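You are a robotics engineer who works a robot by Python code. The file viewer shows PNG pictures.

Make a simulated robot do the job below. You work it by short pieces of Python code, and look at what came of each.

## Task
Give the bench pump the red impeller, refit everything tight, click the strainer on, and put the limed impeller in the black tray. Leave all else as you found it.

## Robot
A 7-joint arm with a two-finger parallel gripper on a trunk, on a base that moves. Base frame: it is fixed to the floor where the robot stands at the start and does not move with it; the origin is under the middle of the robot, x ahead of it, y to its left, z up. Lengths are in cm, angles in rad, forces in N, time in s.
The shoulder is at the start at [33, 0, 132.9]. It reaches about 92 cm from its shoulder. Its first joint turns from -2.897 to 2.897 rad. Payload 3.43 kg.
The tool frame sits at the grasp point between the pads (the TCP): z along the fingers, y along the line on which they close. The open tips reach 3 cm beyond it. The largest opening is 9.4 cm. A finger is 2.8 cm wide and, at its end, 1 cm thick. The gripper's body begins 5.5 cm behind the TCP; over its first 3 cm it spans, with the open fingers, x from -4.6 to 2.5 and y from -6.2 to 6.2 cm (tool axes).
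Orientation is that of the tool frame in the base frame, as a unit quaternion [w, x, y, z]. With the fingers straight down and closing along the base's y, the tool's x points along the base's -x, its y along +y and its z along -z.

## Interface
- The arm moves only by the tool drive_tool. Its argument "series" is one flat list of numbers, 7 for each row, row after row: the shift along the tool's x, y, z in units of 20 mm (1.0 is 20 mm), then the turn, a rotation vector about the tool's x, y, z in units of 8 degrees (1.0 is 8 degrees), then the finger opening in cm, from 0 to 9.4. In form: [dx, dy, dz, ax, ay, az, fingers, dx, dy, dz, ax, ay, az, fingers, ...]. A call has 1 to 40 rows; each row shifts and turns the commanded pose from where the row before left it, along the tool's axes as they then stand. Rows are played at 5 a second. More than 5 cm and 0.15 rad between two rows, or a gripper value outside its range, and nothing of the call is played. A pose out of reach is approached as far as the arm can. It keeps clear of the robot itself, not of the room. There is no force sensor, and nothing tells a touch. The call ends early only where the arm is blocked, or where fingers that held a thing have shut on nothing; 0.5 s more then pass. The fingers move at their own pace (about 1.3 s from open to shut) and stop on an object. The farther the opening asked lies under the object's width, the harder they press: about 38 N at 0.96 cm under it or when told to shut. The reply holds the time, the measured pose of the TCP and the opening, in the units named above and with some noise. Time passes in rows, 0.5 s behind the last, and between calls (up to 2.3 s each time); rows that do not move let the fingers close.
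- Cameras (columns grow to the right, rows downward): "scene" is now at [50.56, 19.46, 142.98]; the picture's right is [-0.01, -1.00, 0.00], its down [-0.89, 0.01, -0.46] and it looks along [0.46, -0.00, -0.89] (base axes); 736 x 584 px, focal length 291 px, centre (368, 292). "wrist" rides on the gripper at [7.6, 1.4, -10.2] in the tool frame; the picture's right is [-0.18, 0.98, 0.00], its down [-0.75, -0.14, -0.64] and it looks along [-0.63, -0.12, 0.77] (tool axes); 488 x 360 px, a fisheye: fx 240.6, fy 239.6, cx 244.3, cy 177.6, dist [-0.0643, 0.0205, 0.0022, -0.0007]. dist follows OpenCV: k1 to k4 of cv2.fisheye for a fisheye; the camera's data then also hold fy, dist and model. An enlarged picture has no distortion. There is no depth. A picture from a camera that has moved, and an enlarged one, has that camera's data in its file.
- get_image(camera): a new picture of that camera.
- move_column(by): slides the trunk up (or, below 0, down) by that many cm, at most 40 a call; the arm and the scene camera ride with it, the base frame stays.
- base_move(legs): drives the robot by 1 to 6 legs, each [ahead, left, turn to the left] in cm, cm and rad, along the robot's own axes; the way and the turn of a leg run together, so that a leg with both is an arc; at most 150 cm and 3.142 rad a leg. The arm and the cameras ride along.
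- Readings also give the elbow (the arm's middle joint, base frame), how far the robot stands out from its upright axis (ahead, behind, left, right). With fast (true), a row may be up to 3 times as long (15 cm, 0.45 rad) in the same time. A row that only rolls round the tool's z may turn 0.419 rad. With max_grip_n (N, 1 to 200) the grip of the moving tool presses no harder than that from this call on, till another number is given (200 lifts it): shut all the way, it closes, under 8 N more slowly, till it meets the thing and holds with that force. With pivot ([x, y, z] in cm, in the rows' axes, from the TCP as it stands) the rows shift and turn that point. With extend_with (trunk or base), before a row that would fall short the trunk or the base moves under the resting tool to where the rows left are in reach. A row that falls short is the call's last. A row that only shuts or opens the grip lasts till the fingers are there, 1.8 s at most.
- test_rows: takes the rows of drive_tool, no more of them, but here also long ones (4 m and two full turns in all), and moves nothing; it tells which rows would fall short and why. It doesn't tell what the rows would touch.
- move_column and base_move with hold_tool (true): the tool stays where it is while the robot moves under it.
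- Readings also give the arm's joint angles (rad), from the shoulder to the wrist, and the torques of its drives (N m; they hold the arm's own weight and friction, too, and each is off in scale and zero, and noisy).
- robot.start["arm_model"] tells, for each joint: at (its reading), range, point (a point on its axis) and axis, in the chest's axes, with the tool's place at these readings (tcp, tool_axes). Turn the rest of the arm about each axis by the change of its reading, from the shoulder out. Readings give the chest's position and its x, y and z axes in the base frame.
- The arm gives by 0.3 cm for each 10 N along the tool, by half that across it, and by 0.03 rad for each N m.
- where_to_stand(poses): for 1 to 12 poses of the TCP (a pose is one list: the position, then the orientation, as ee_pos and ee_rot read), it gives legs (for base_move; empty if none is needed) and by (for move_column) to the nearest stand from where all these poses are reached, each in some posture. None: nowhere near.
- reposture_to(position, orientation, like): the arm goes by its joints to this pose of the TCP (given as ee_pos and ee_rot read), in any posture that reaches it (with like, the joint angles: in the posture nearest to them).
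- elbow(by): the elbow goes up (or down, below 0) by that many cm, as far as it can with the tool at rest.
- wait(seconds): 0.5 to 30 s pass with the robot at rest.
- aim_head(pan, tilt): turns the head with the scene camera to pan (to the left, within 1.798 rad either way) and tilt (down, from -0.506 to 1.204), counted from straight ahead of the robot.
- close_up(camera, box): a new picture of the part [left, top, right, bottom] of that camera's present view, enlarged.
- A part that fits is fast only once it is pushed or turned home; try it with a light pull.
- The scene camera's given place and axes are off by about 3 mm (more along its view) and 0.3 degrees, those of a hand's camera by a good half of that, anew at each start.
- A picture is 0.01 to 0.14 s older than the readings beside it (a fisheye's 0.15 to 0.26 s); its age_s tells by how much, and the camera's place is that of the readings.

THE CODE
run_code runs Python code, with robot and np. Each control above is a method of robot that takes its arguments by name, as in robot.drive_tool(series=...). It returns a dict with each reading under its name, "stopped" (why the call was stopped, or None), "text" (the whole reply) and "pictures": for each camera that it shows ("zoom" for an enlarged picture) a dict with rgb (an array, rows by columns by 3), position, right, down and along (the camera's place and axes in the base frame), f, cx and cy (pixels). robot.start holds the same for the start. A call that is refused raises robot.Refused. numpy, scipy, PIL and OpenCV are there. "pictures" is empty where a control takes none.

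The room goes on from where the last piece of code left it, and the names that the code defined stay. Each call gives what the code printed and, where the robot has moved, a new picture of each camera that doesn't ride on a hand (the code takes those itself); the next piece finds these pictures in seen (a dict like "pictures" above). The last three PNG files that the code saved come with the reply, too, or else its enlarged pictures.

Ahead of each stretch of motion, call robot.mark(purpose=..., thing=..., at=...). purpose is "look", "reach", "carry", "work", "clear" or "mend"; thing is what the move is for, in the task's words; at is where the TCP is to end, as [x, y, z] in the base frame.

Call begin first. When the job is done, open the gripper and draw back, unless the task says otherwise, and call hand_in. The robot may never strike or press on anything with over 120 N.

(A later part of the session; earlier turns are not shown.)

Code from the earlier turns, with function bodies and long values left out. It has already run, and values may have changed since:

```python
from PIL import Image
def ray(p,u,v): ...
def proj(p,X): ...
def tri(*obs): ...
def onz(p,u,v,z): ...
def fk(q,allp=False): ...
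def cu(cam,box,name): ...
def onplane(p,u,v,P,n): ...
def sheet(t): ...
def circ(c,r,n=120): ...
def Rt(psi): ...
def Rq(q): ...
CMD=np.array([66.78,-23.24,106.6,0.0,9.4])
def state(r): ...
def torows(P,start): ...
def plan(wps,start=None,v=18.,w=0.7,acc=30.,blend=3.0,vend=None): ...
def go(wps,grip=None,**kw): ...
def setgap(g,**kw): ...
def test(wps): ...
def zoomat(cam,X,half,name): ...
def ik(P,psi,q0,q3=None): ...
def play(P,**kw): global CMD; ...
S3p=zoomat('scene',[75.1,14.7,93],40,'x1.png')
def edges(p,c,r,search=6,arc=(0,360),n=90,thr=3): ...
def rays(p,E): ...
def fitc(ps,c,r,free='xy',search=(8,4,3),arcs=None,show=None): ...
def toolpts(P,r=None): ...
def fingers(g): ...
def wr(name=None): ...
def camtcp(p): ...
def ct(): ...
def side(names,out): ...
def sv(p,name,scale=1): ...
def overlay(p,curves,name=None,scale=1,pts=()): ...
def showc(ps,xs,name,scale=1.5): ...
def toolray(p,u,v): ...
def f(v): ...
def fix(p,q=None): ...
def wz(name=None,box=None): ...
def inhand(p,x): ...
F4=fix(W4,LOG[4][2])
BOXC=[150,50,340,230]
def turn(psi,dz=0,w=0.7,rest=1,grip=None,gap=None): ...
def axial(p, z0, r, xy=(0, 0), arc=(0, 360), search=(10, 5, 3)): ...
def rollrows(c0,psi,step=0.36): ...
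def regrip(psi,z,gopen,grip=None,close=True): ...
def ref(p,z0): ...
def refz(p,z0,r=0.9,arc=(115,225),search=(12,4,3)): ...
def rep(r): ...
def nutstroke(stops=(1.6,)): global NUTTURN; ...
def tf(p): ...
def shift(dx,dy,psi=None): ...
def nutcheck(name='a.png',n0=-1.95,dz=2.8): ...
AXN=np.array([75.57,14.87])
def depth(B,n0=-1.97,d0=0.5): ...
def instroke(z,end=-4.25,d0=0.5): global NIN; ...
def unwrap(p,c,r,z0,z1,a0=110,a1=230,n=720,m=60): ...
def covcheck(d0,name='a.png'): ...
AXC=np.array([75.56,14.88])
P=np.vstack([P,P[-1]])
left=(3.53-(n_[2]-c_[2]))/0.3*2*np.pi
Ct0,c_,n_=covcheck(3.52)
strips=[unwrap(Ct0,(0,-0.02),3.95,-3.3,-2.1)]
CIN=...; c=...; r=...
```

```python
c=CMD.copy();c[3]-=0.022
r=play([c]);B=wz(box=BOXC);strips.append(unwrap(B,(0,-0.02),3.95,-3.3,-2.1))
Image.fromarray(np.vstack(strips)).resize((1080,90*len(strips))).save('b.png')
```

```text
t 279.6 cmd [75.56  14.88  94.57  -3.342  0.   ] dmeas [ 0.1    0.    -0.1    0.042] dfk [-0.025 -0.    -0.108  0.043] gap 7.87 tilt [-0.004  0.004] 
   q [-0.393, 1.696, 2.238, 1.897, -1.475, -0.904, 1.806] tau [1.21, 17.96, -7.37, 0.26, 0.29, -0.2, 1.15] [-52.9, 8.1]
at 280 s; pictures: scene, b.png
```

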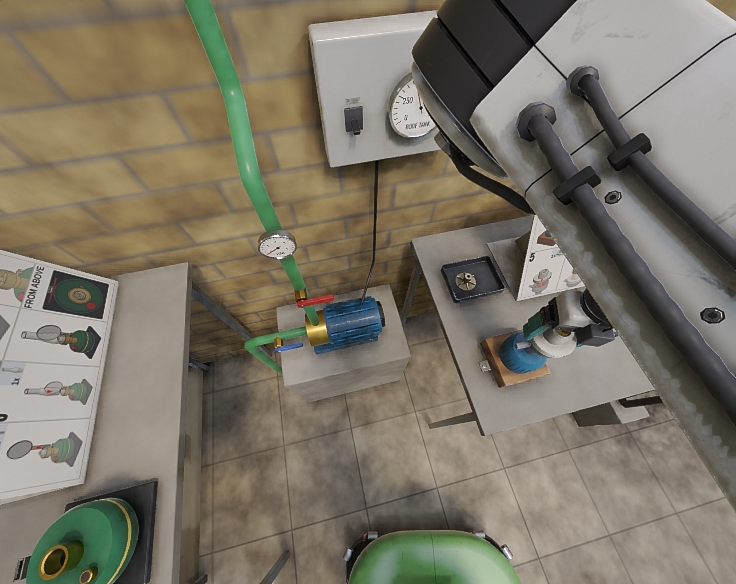

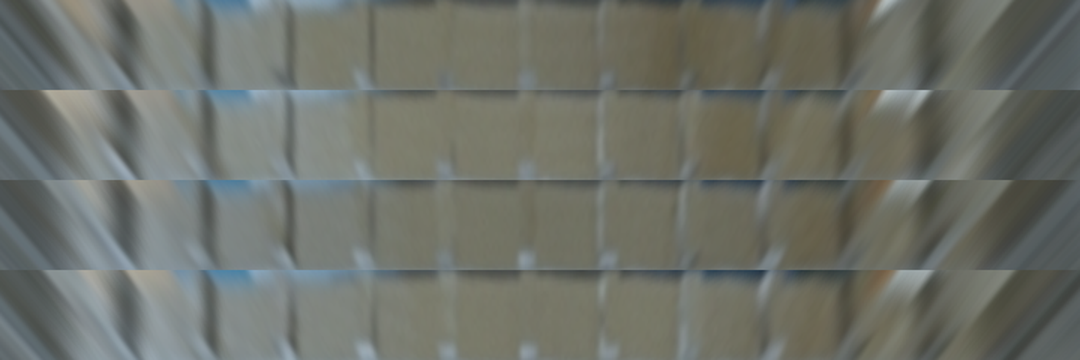

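```python
robot.mark(purpose='clear',thing='pump cover',at=[*AXC,102])
Y=CMD[3]
r=setgap(9.4);covcheck(3.54,'b.png')
ps=np.array([75.42,-19.55])
robot.mark(purpose='reach',thing='strainer',at=[*ps,78.65])
P=plan([[*AXC,102.5,Y,9.4],[75.4,0,102,Y,8.2],[*ps,90,Y,7.2],[*ps,82.3,Y,7.2]],blend=[2,8,5],v=22,w=0.72,acc=22)
r=play(np.vstack([P,P[-1],P[-1]]));print(r['elbow'])
B=wz();Bt=tf(B);s1=fitc([Bt],[0,0,-3.9],1.96,'xyz',search=(14,5,3))
showc([Bt],[s1],'a.png',1.5)
```

```text
t 280.3 cmd [75.56  14.88  94.57  -3.342  9.4  ] dmeas [ 0.06   0.11  -0.03   0.014] dfk [ 0.066  0.01  -0.116  0.015] gap 9.36 tilt [-0.002  0.004] 
   q [-0.393, 1.696, 2.238, 1.895, -1.475, -0.904, 1.836] tau [1.05, 18.41, -7.28, 0.49, -0.78, 0.02, 0.01] [-52.9, 8.1]
fit [ 0.     0.024 -1.912  3.89 ] n 70 med 0.0078
fit [0.    0.012 1.58  0.316] n 77 med 0.0017
NUT top above cover 3.492 (tight 3.53)
t 284.3 cmd [ 75.42  -19.55   82.3    -3.342   7.2  ] dmeas [ 0.2  -0.06  0.07  0.01] dfk [ 0.058 -0.14  -0.     0.008] gap 7.34 tilt [-0.005  0.003] 
   q [0.564, 1.239, 2.072, 0.628, -1.785, -1.016, 2.119] tau [0.38, 23.77, -5.58, -1.87, -0.7, -0.01, 0.06] [-52.9, 8.1]
[68.37, 7.9, 119.58]
fit [ 0.23  -0.081 -3.915  1.96 ] n 85 med 0.006
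at 284 s; pictures: scene, b.png, a.png
```

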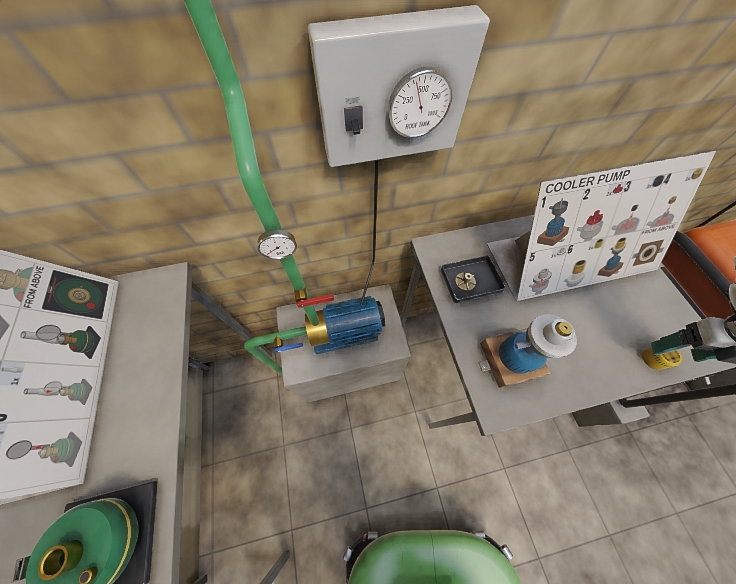

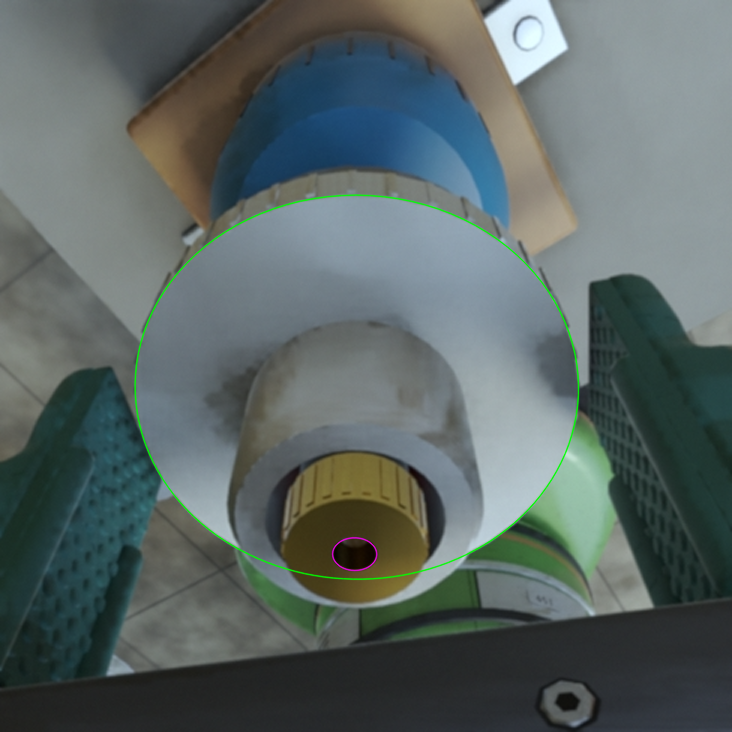

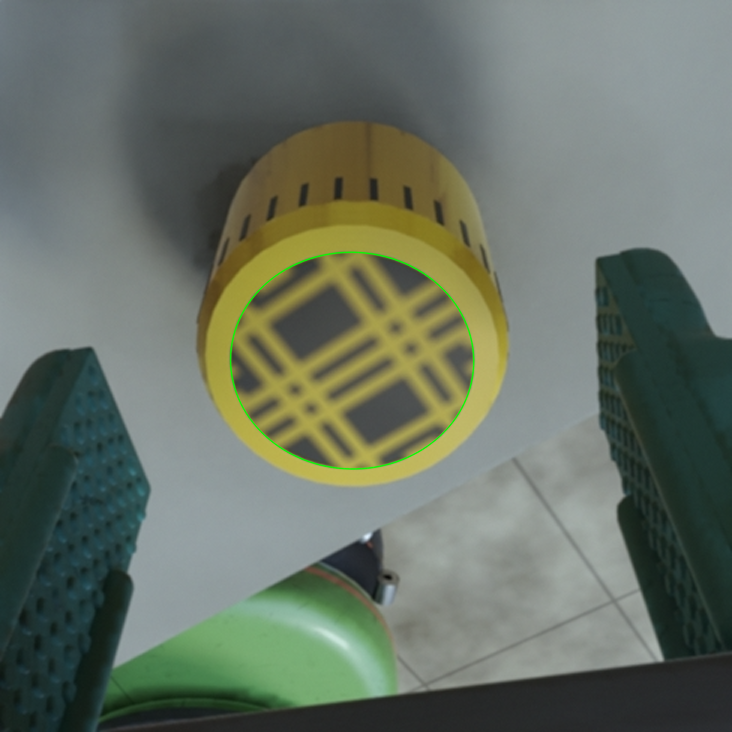

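```python
ps=ps+shift(0.21,-0.06)
P=plan([[*ps,78.8,Y,7.2]],v=8,acc=18)
r=play(np.vstack([P,[*ps,78.8,Y,0]]),max_grip_n=200)
A=wz();At=tf(A);s1=fitc([At],[0,-0.015,-0.4],1.96,'xyz',search=(14,5,3));fitc([tf(F4)],[0.39,-0.015,-0.33],1.96,'xyz')
assert 4.8<r['finger_gap']<5.3
axt=AXC+shift(-s1[0],0)
robot.mark(purpose='carry',thing='strainer',at=[*axt,97.3])
P=plan([[*ps,90,Y,0],[75.4,0,104,Y,0],[*axt,104.5,Y,0],[*axt,101.3,Y,0]],blend=[5,7,2],v=22,w=0.72,acc=20)
r=play(np.vstack([P,P[-1],P[-1]]))
B=wz(box=[160,35,330,205]);Bt=tf(B);s2=fitc([Bt],s1[:3],1.96,'xyz');c1=fitc([Bt],[s1[0],-0.015,-8.7],3.93,'xyz',arcs=[(80,260)],search=(5,3))
side([overlay(At,[circ(s1[:3],s1[3])],None,1.5),overlay(Bt,[circ(t[:3],t[3]) for t in(s2,c1)],None,1.5)],'a.png')
```

```text
t 286.8 cmd [ 75.226 -19.449  78.8    -3.342   0.   ] dmeas [ 0.104 -0.111 -0.11   0.01 ] dfk [ 0.079 -0.145 -0.003  0.007] gap 5.08 tilt [0.001 0.003] 
   q [0.627, 1.15, 2.033, 0.468, -1.784, -0.993, 2.203] tau [0.81, 22.94, -4.38, -1.83, -0.86, -0.13, 0.05] [-52.9, 8.1]
fit [-0.027 -0.015 -0.459  1.96 ] n 90 med 0.0051
fit [ 0.395 -0.01  -0.328  1.96 ] n 90 med 0.0055
t 291.1 cmd [ 75.533  14.885 101.3    -3.342   0.   ] dmeas [-0.013 -0.075 -0.06   0.01 ] dfk [-0.103 -0.122 -0.269  0.007] gap 5.08 tilt [0.    0.003] 
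   q [-0.445, 1.813, 2.135, 1.986, -1.583, -0.965, 1.868] tau [0.53, 16.67, -7.14, -0.74, -0.65, -0.05, 0.09] [-52.9, 8.1]
fit [-0.025 -0.015 -0.459  1.96 ] n 88 med 0.0057
fit [-0.084 -0.053 -8.62   3.93 ] n 87 med 0.0068
at 291 s; pictures: scene, a.png
```

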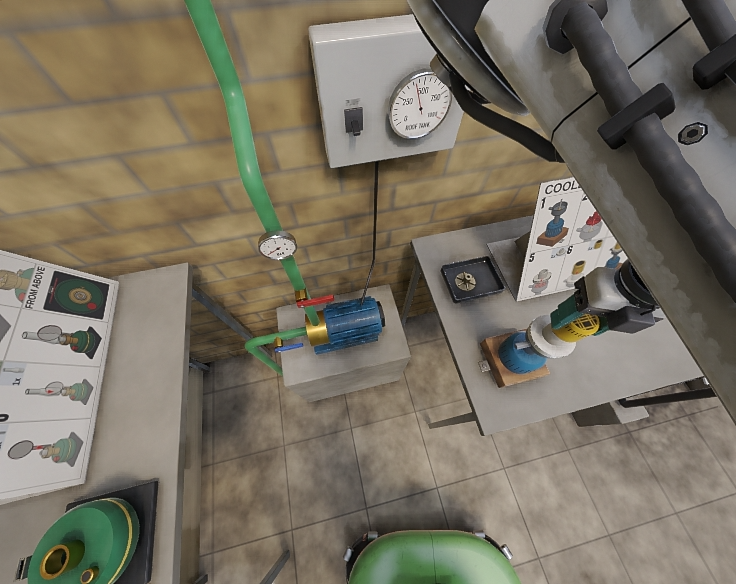

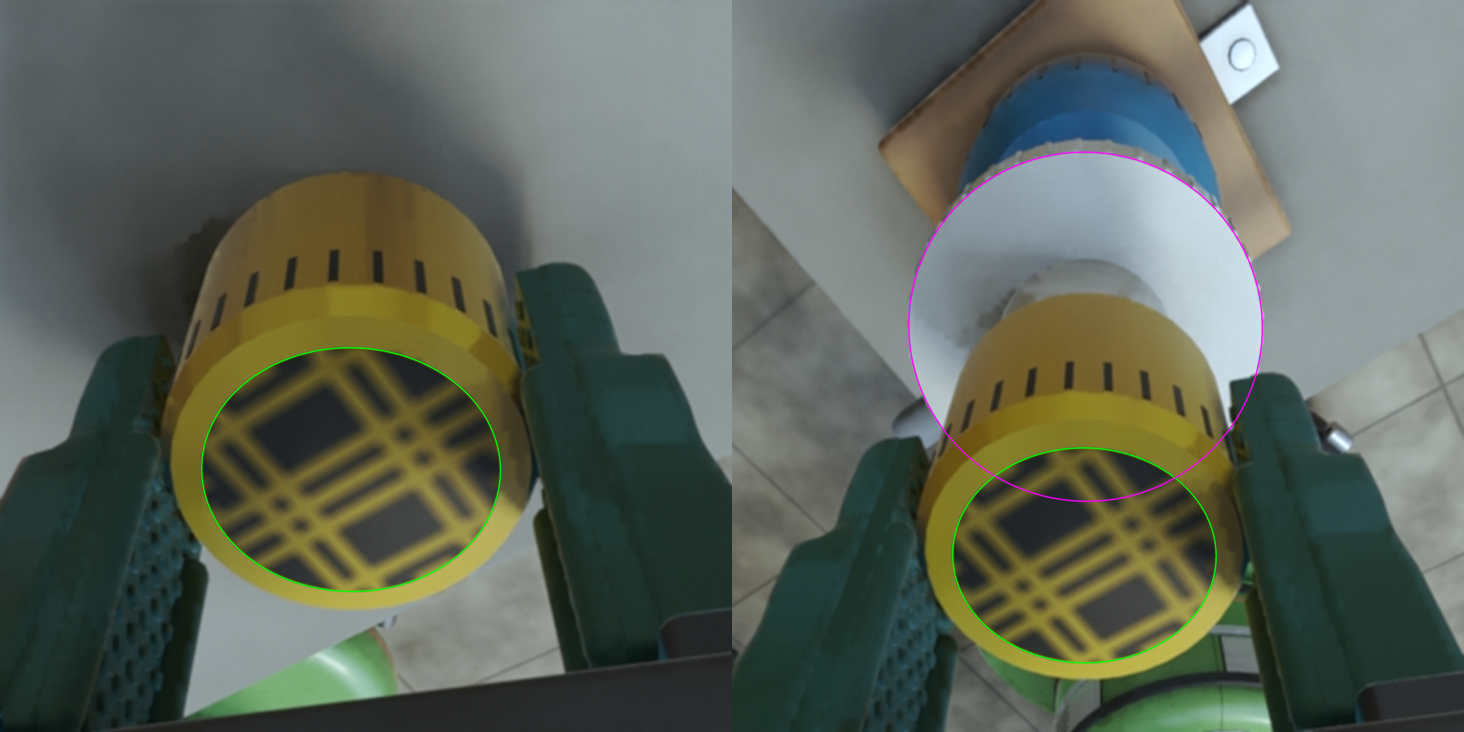

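```python
def strcheck(B,x0=(-0.025,-0.015,-0.459),d0=4.35):
    Bt=tf(B);s=fitc([Bt],x0,1.96,'xyz',search=(10,5,3));c=fitc([Bt],[s[0],s[1],s[2]-d0],3.93,'yz',arcs=[(100,245)],search=(5,3,3))
    print('STRAINER top above cover',round(s[2]-c[2],3));return s[2]-c[2],overlay(Bt,[circ(t[:3],t[3]) for t in(s,c)],None,1.5)
d0,im0=strcheck(F4,(0.395,-0.01,-0.328))
axt=axt+shift(-0.04,-0.03)
P=plan([[*axt,100.9,Y,0],[*axt,97.45,Y,0]],v=3,acc=8,blend=0)
r=play(np.vstack([P,P[-1]]))
d1,im1=strcheck(wz(),d0=4.45);side([im0,im1],'a.png')
```

```text
fit [ 0.395 -0.01  -0.328  1.96 ] n 90 med 0.0056
fit [ 0.395 -0.01  -4.698  3.93 ] n 81 med 0.0051
STRAINER top above cover 4.369
t 293.2 cmd [75.578 14.907 97.45  -3.342  0.   ] dmeas [-0.098 -0.017  0.04   0.01 ] dfk [-0.054 -0.074 -0.229  0.008] gap 5.08 tilt [0.001 0.003] 
   q [-0.417, 1.742, 2.192, 1.939, -1.511, -0.935, 1.847] tau [0.21, 17.02, -7.28, 0.07, -0.55, 0.06, 0.07] [-52.9, 8.1]
fit [-0.028 -0.015 -0.457  1.96 ] n 89 med 0.0049
fit [-0.028  0.003 -5.031  3.93 ] n 76 med 0.01
STRAINER top above cover 4.574
at 293 s; pictures: scene, a.png
```

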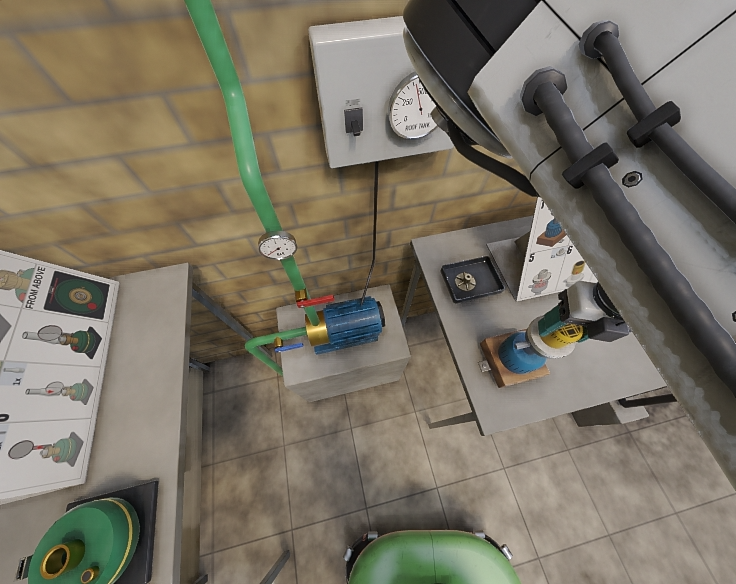

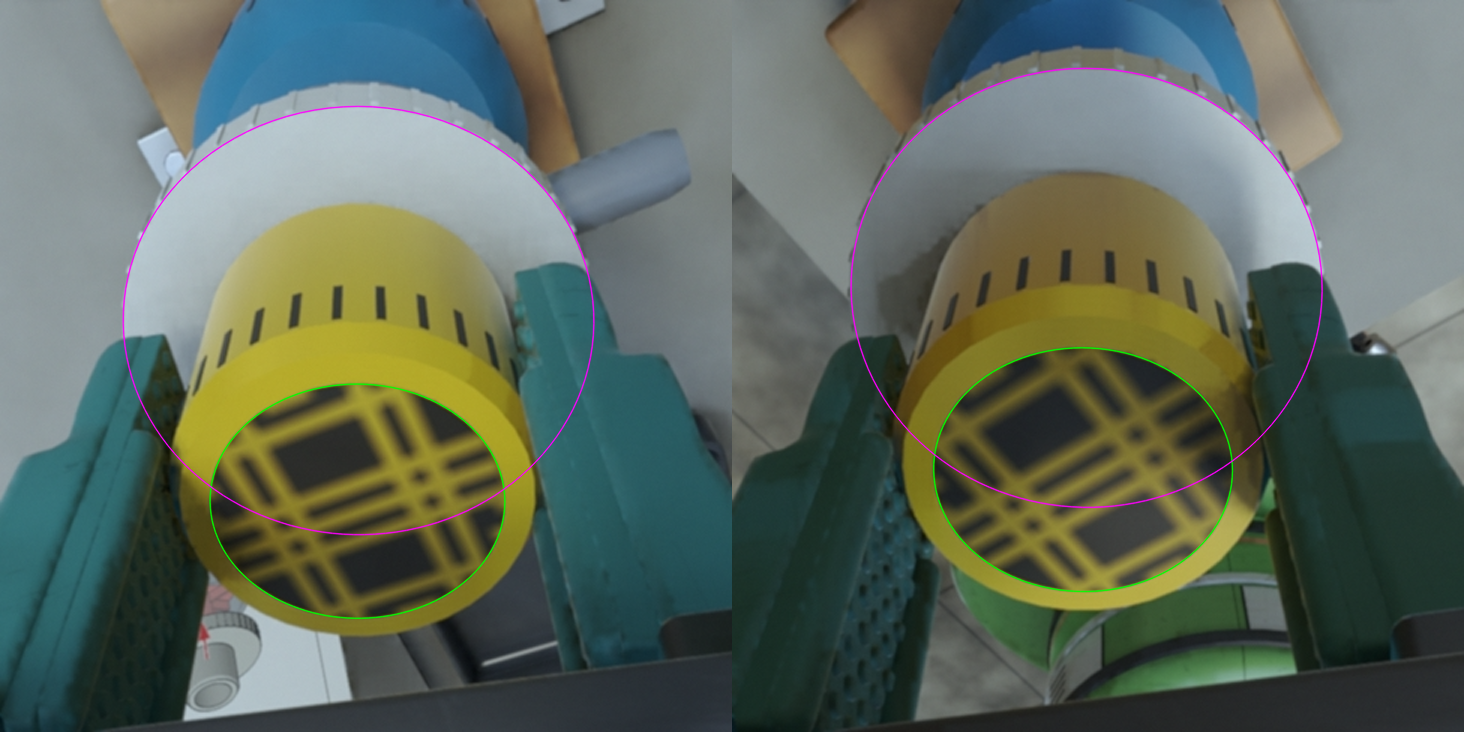

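```python
robot.mark(purpose='work',thing='strainer',at=[*axt,97.25])
P=plan([[*axt,96.5,Y,0]],v=1.3,acc=6)
r=play(np.vstack([P,P[-1]]))
d2,im2=strcheck(wz(),d0=4.4);side([im1,im2],'a.png')
```

```text
t 294.5 cmd [75.578 14.907 96.5   -3.342  0.   ] dmeas [-0.088 -0.007  0.82   0.01 ] dfk [-0.069 -0.148  0.567  0.007] gap 5.08 tilt [-0.     0.004] 
   q [-0.415, 1.737, 2.192, 1.936, -1.508, -0.937, 1.847] tau [1.39, 11.96, -2.51, -0.65, 0.57, 0.57, 0.03] [-52.9, 8.1]
fit [-0.027 -0.016 -0.457  1.96 ] n 90 med 0.0049
fit [-0.027 -0.002 -4.851  3.93 ] n 82 med 0.0057
STRAINER top above cover 4.394
at 295 s; pictures: scene, a.png
```

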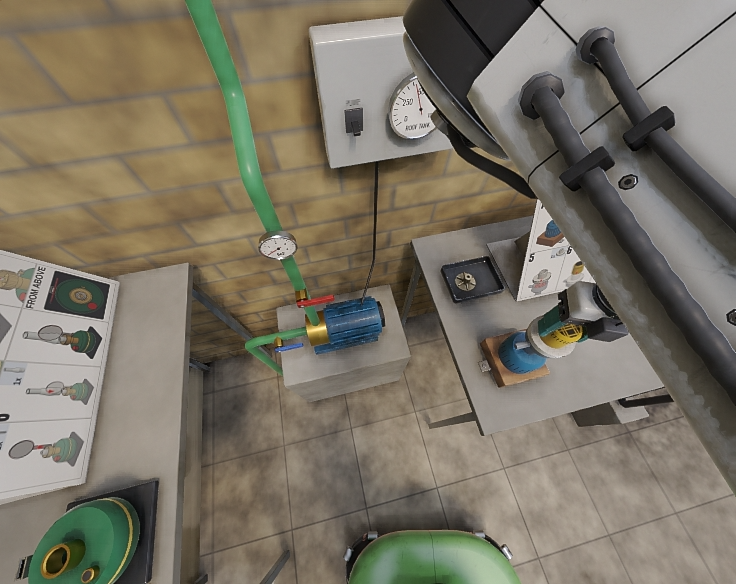

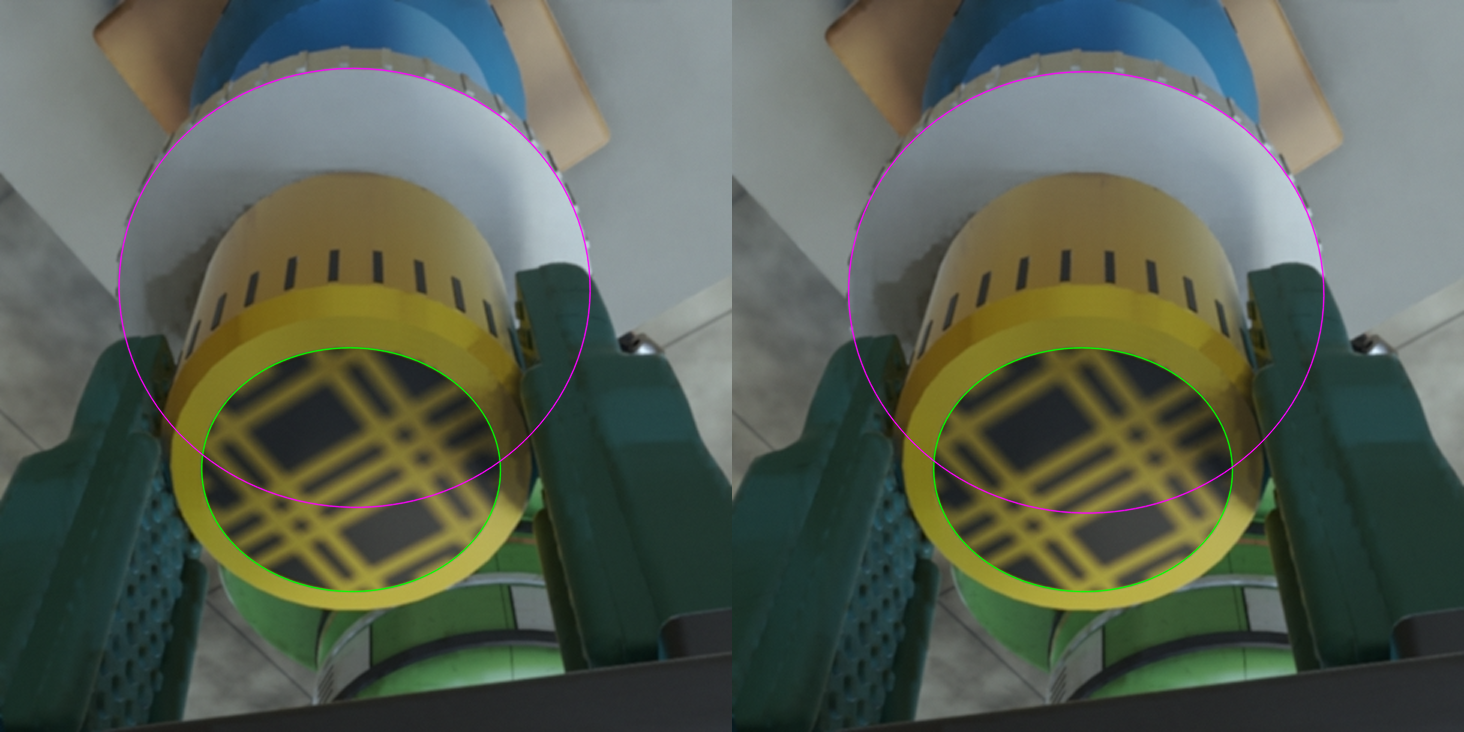

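```python
P=plan([[*axt,97.55,Y,0]],v=1.5,acc=5)
r=play(np.vstack([P,P[-1],P[-1]]))
d3,im3=strcheck(wz(),d0=4.45);side([im2,im3],'a.png')
```

```text
t 296.2 cmd [75.578 14.907 97.55  -3.342  0.   ] dmeas [-0.088  0.003 -0.22   0.01 ] dfk [-0.053 -0.017 -0.404  0.008] gap 5.08 tilt [0.001 0.003] 
   q [-0.421, 1.737, 2.189, 1.939, -1.506, -0.939, 1.848] tau [0.15, 18.85, -8.55, -0.3, -0.88, -0.27, 0.02] [-52.9, 8.1]
fit [-0.025 -0.015 -0.456  1.96 ] n 90 med 0.0048
fit [-0.025  0.002 -4.851  3.93 ] n 83 med 0.0057
STRAINER top above cover 4.395
at 296 s; pictures: scene, a.png
```

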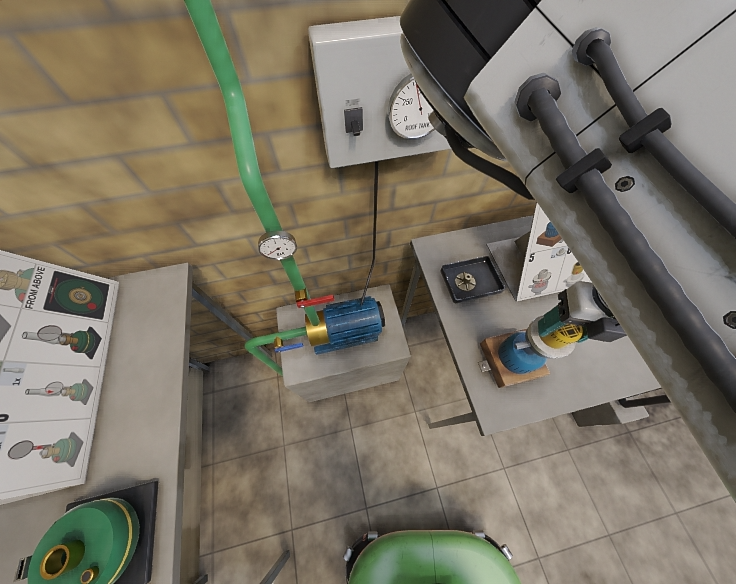

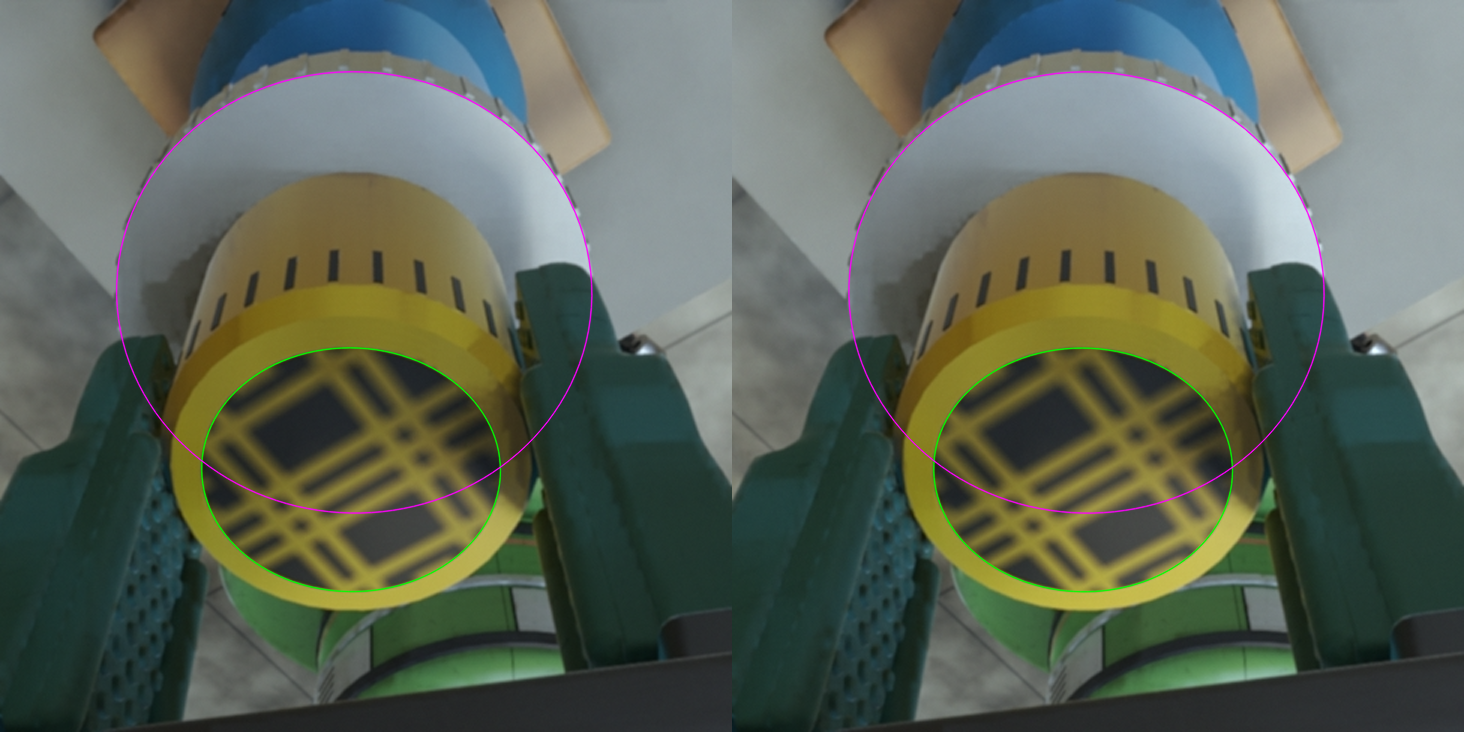

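```python
robot.mark(purpose='clear',thing='strainer',at=[72,0,108])
r=play([[*axt,97.35,Y,0],[*axt,97.35,Y,8.0]])
P=plan([[*axt,105,Y,9.4],[72,0,108,Y,9.4]],blend=3,v=18,acc=22)
r=play(np.vstack([P,P[-1]]))
E1=zoomat('scene',[75.1,14.7,93],40,None);E2=zoomat('scene',[97.2,20.8,75],36,'b.png')
side([S3p['rgb'],E1['rgb']],'a.png')
for p in (S3p,E1):
    c=fitc([p],[75.43,15.0,93.34],3.93,'xy',arcs=[(40,220)],search=(10,4,3));s=fitc([p],[c[0],c[1],97.75],1.96,'z',search=(8,4,3));print('height',s[2]-c[2])
```

```text
t 297.3 cmd [75.578 14.907 97.35  -3.342  8.   ] dmeas [-0.048  0.013 -0.04   0.01 ] dfk [-0.033  0.003 -0.262  0.007] gap 7.97 tilt [0.    0.004] 
   q [-0.421, 1.735, 2.189, 1.937, -1.506, -0.941, 1.85] tau [0.38, 17.04, -7.29, 0.16, -0.68, -0.05, 0.02] [-52.9, 8.1]
t 299.8 cmd [ 72.      0.    108.     -3.342   9.4  ] dmeas [ 0.15  -0.09   0.02   0.008] dfk [ 0.076 -0.139 -0.04   0.009] gap 9.36 tilt [0.002 0.002] 
   q [-0.098, 1.871, 1.991, 1.857, -1.766, -1.098, 1.686] tau [0.09, 17.6, -8.45, -1.59, -0.81, -0.16, 0.0] [-52.9, 8.1]
fit [75.442 15.003 93.34   3.93 ] n 85 med 0.0057
fit [75.442 15.003 97.69   1.96 ] n 86 med 0.0063
height 4.350298209609505
fit [75.437 15.    93.34   3.93 ] n 86 med 0.0065
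fit [75.437 15.    97.689  1.96 ] n 85 med 0.0064
height 4.349147409957723
at 300 s; pictures: scene, b.png, a.png
```

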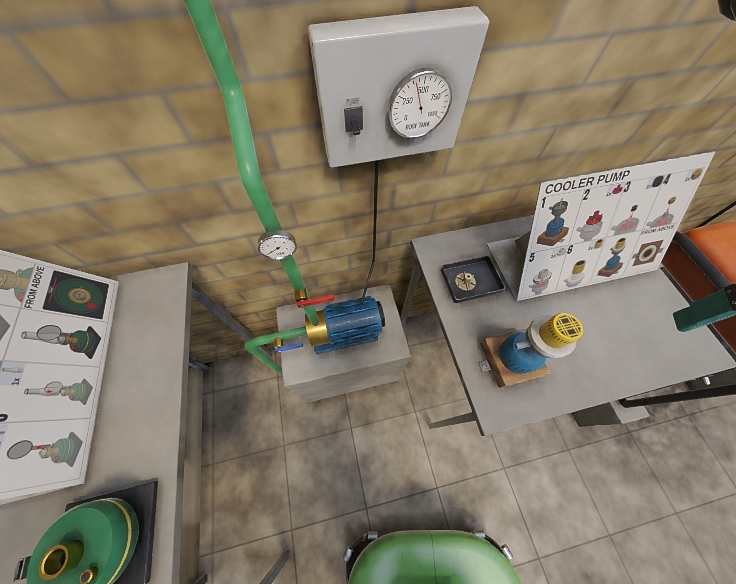

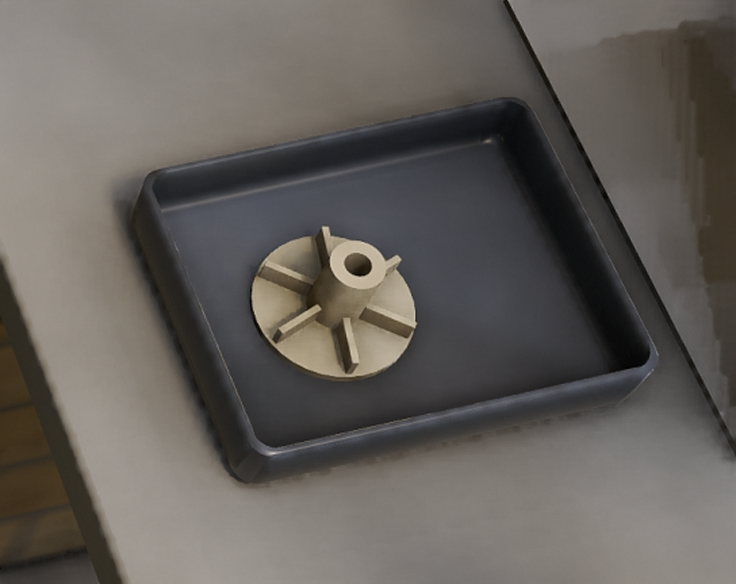

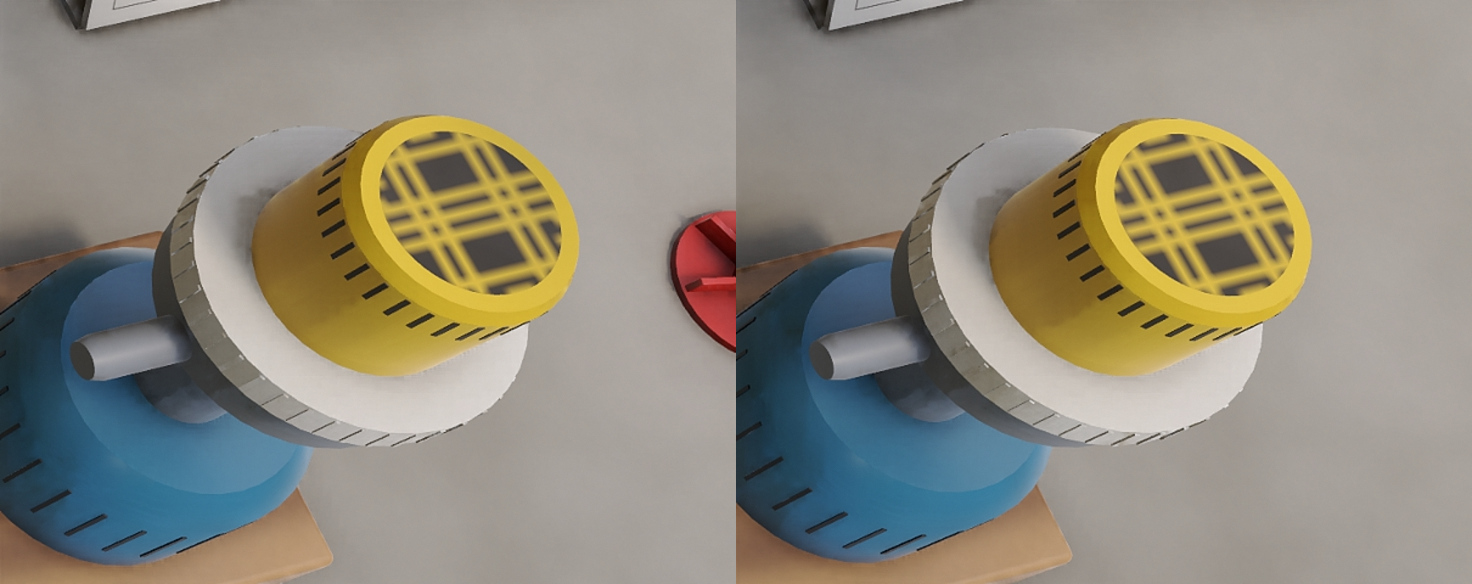

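Request:
hand_in()

```text
Handed in.
```

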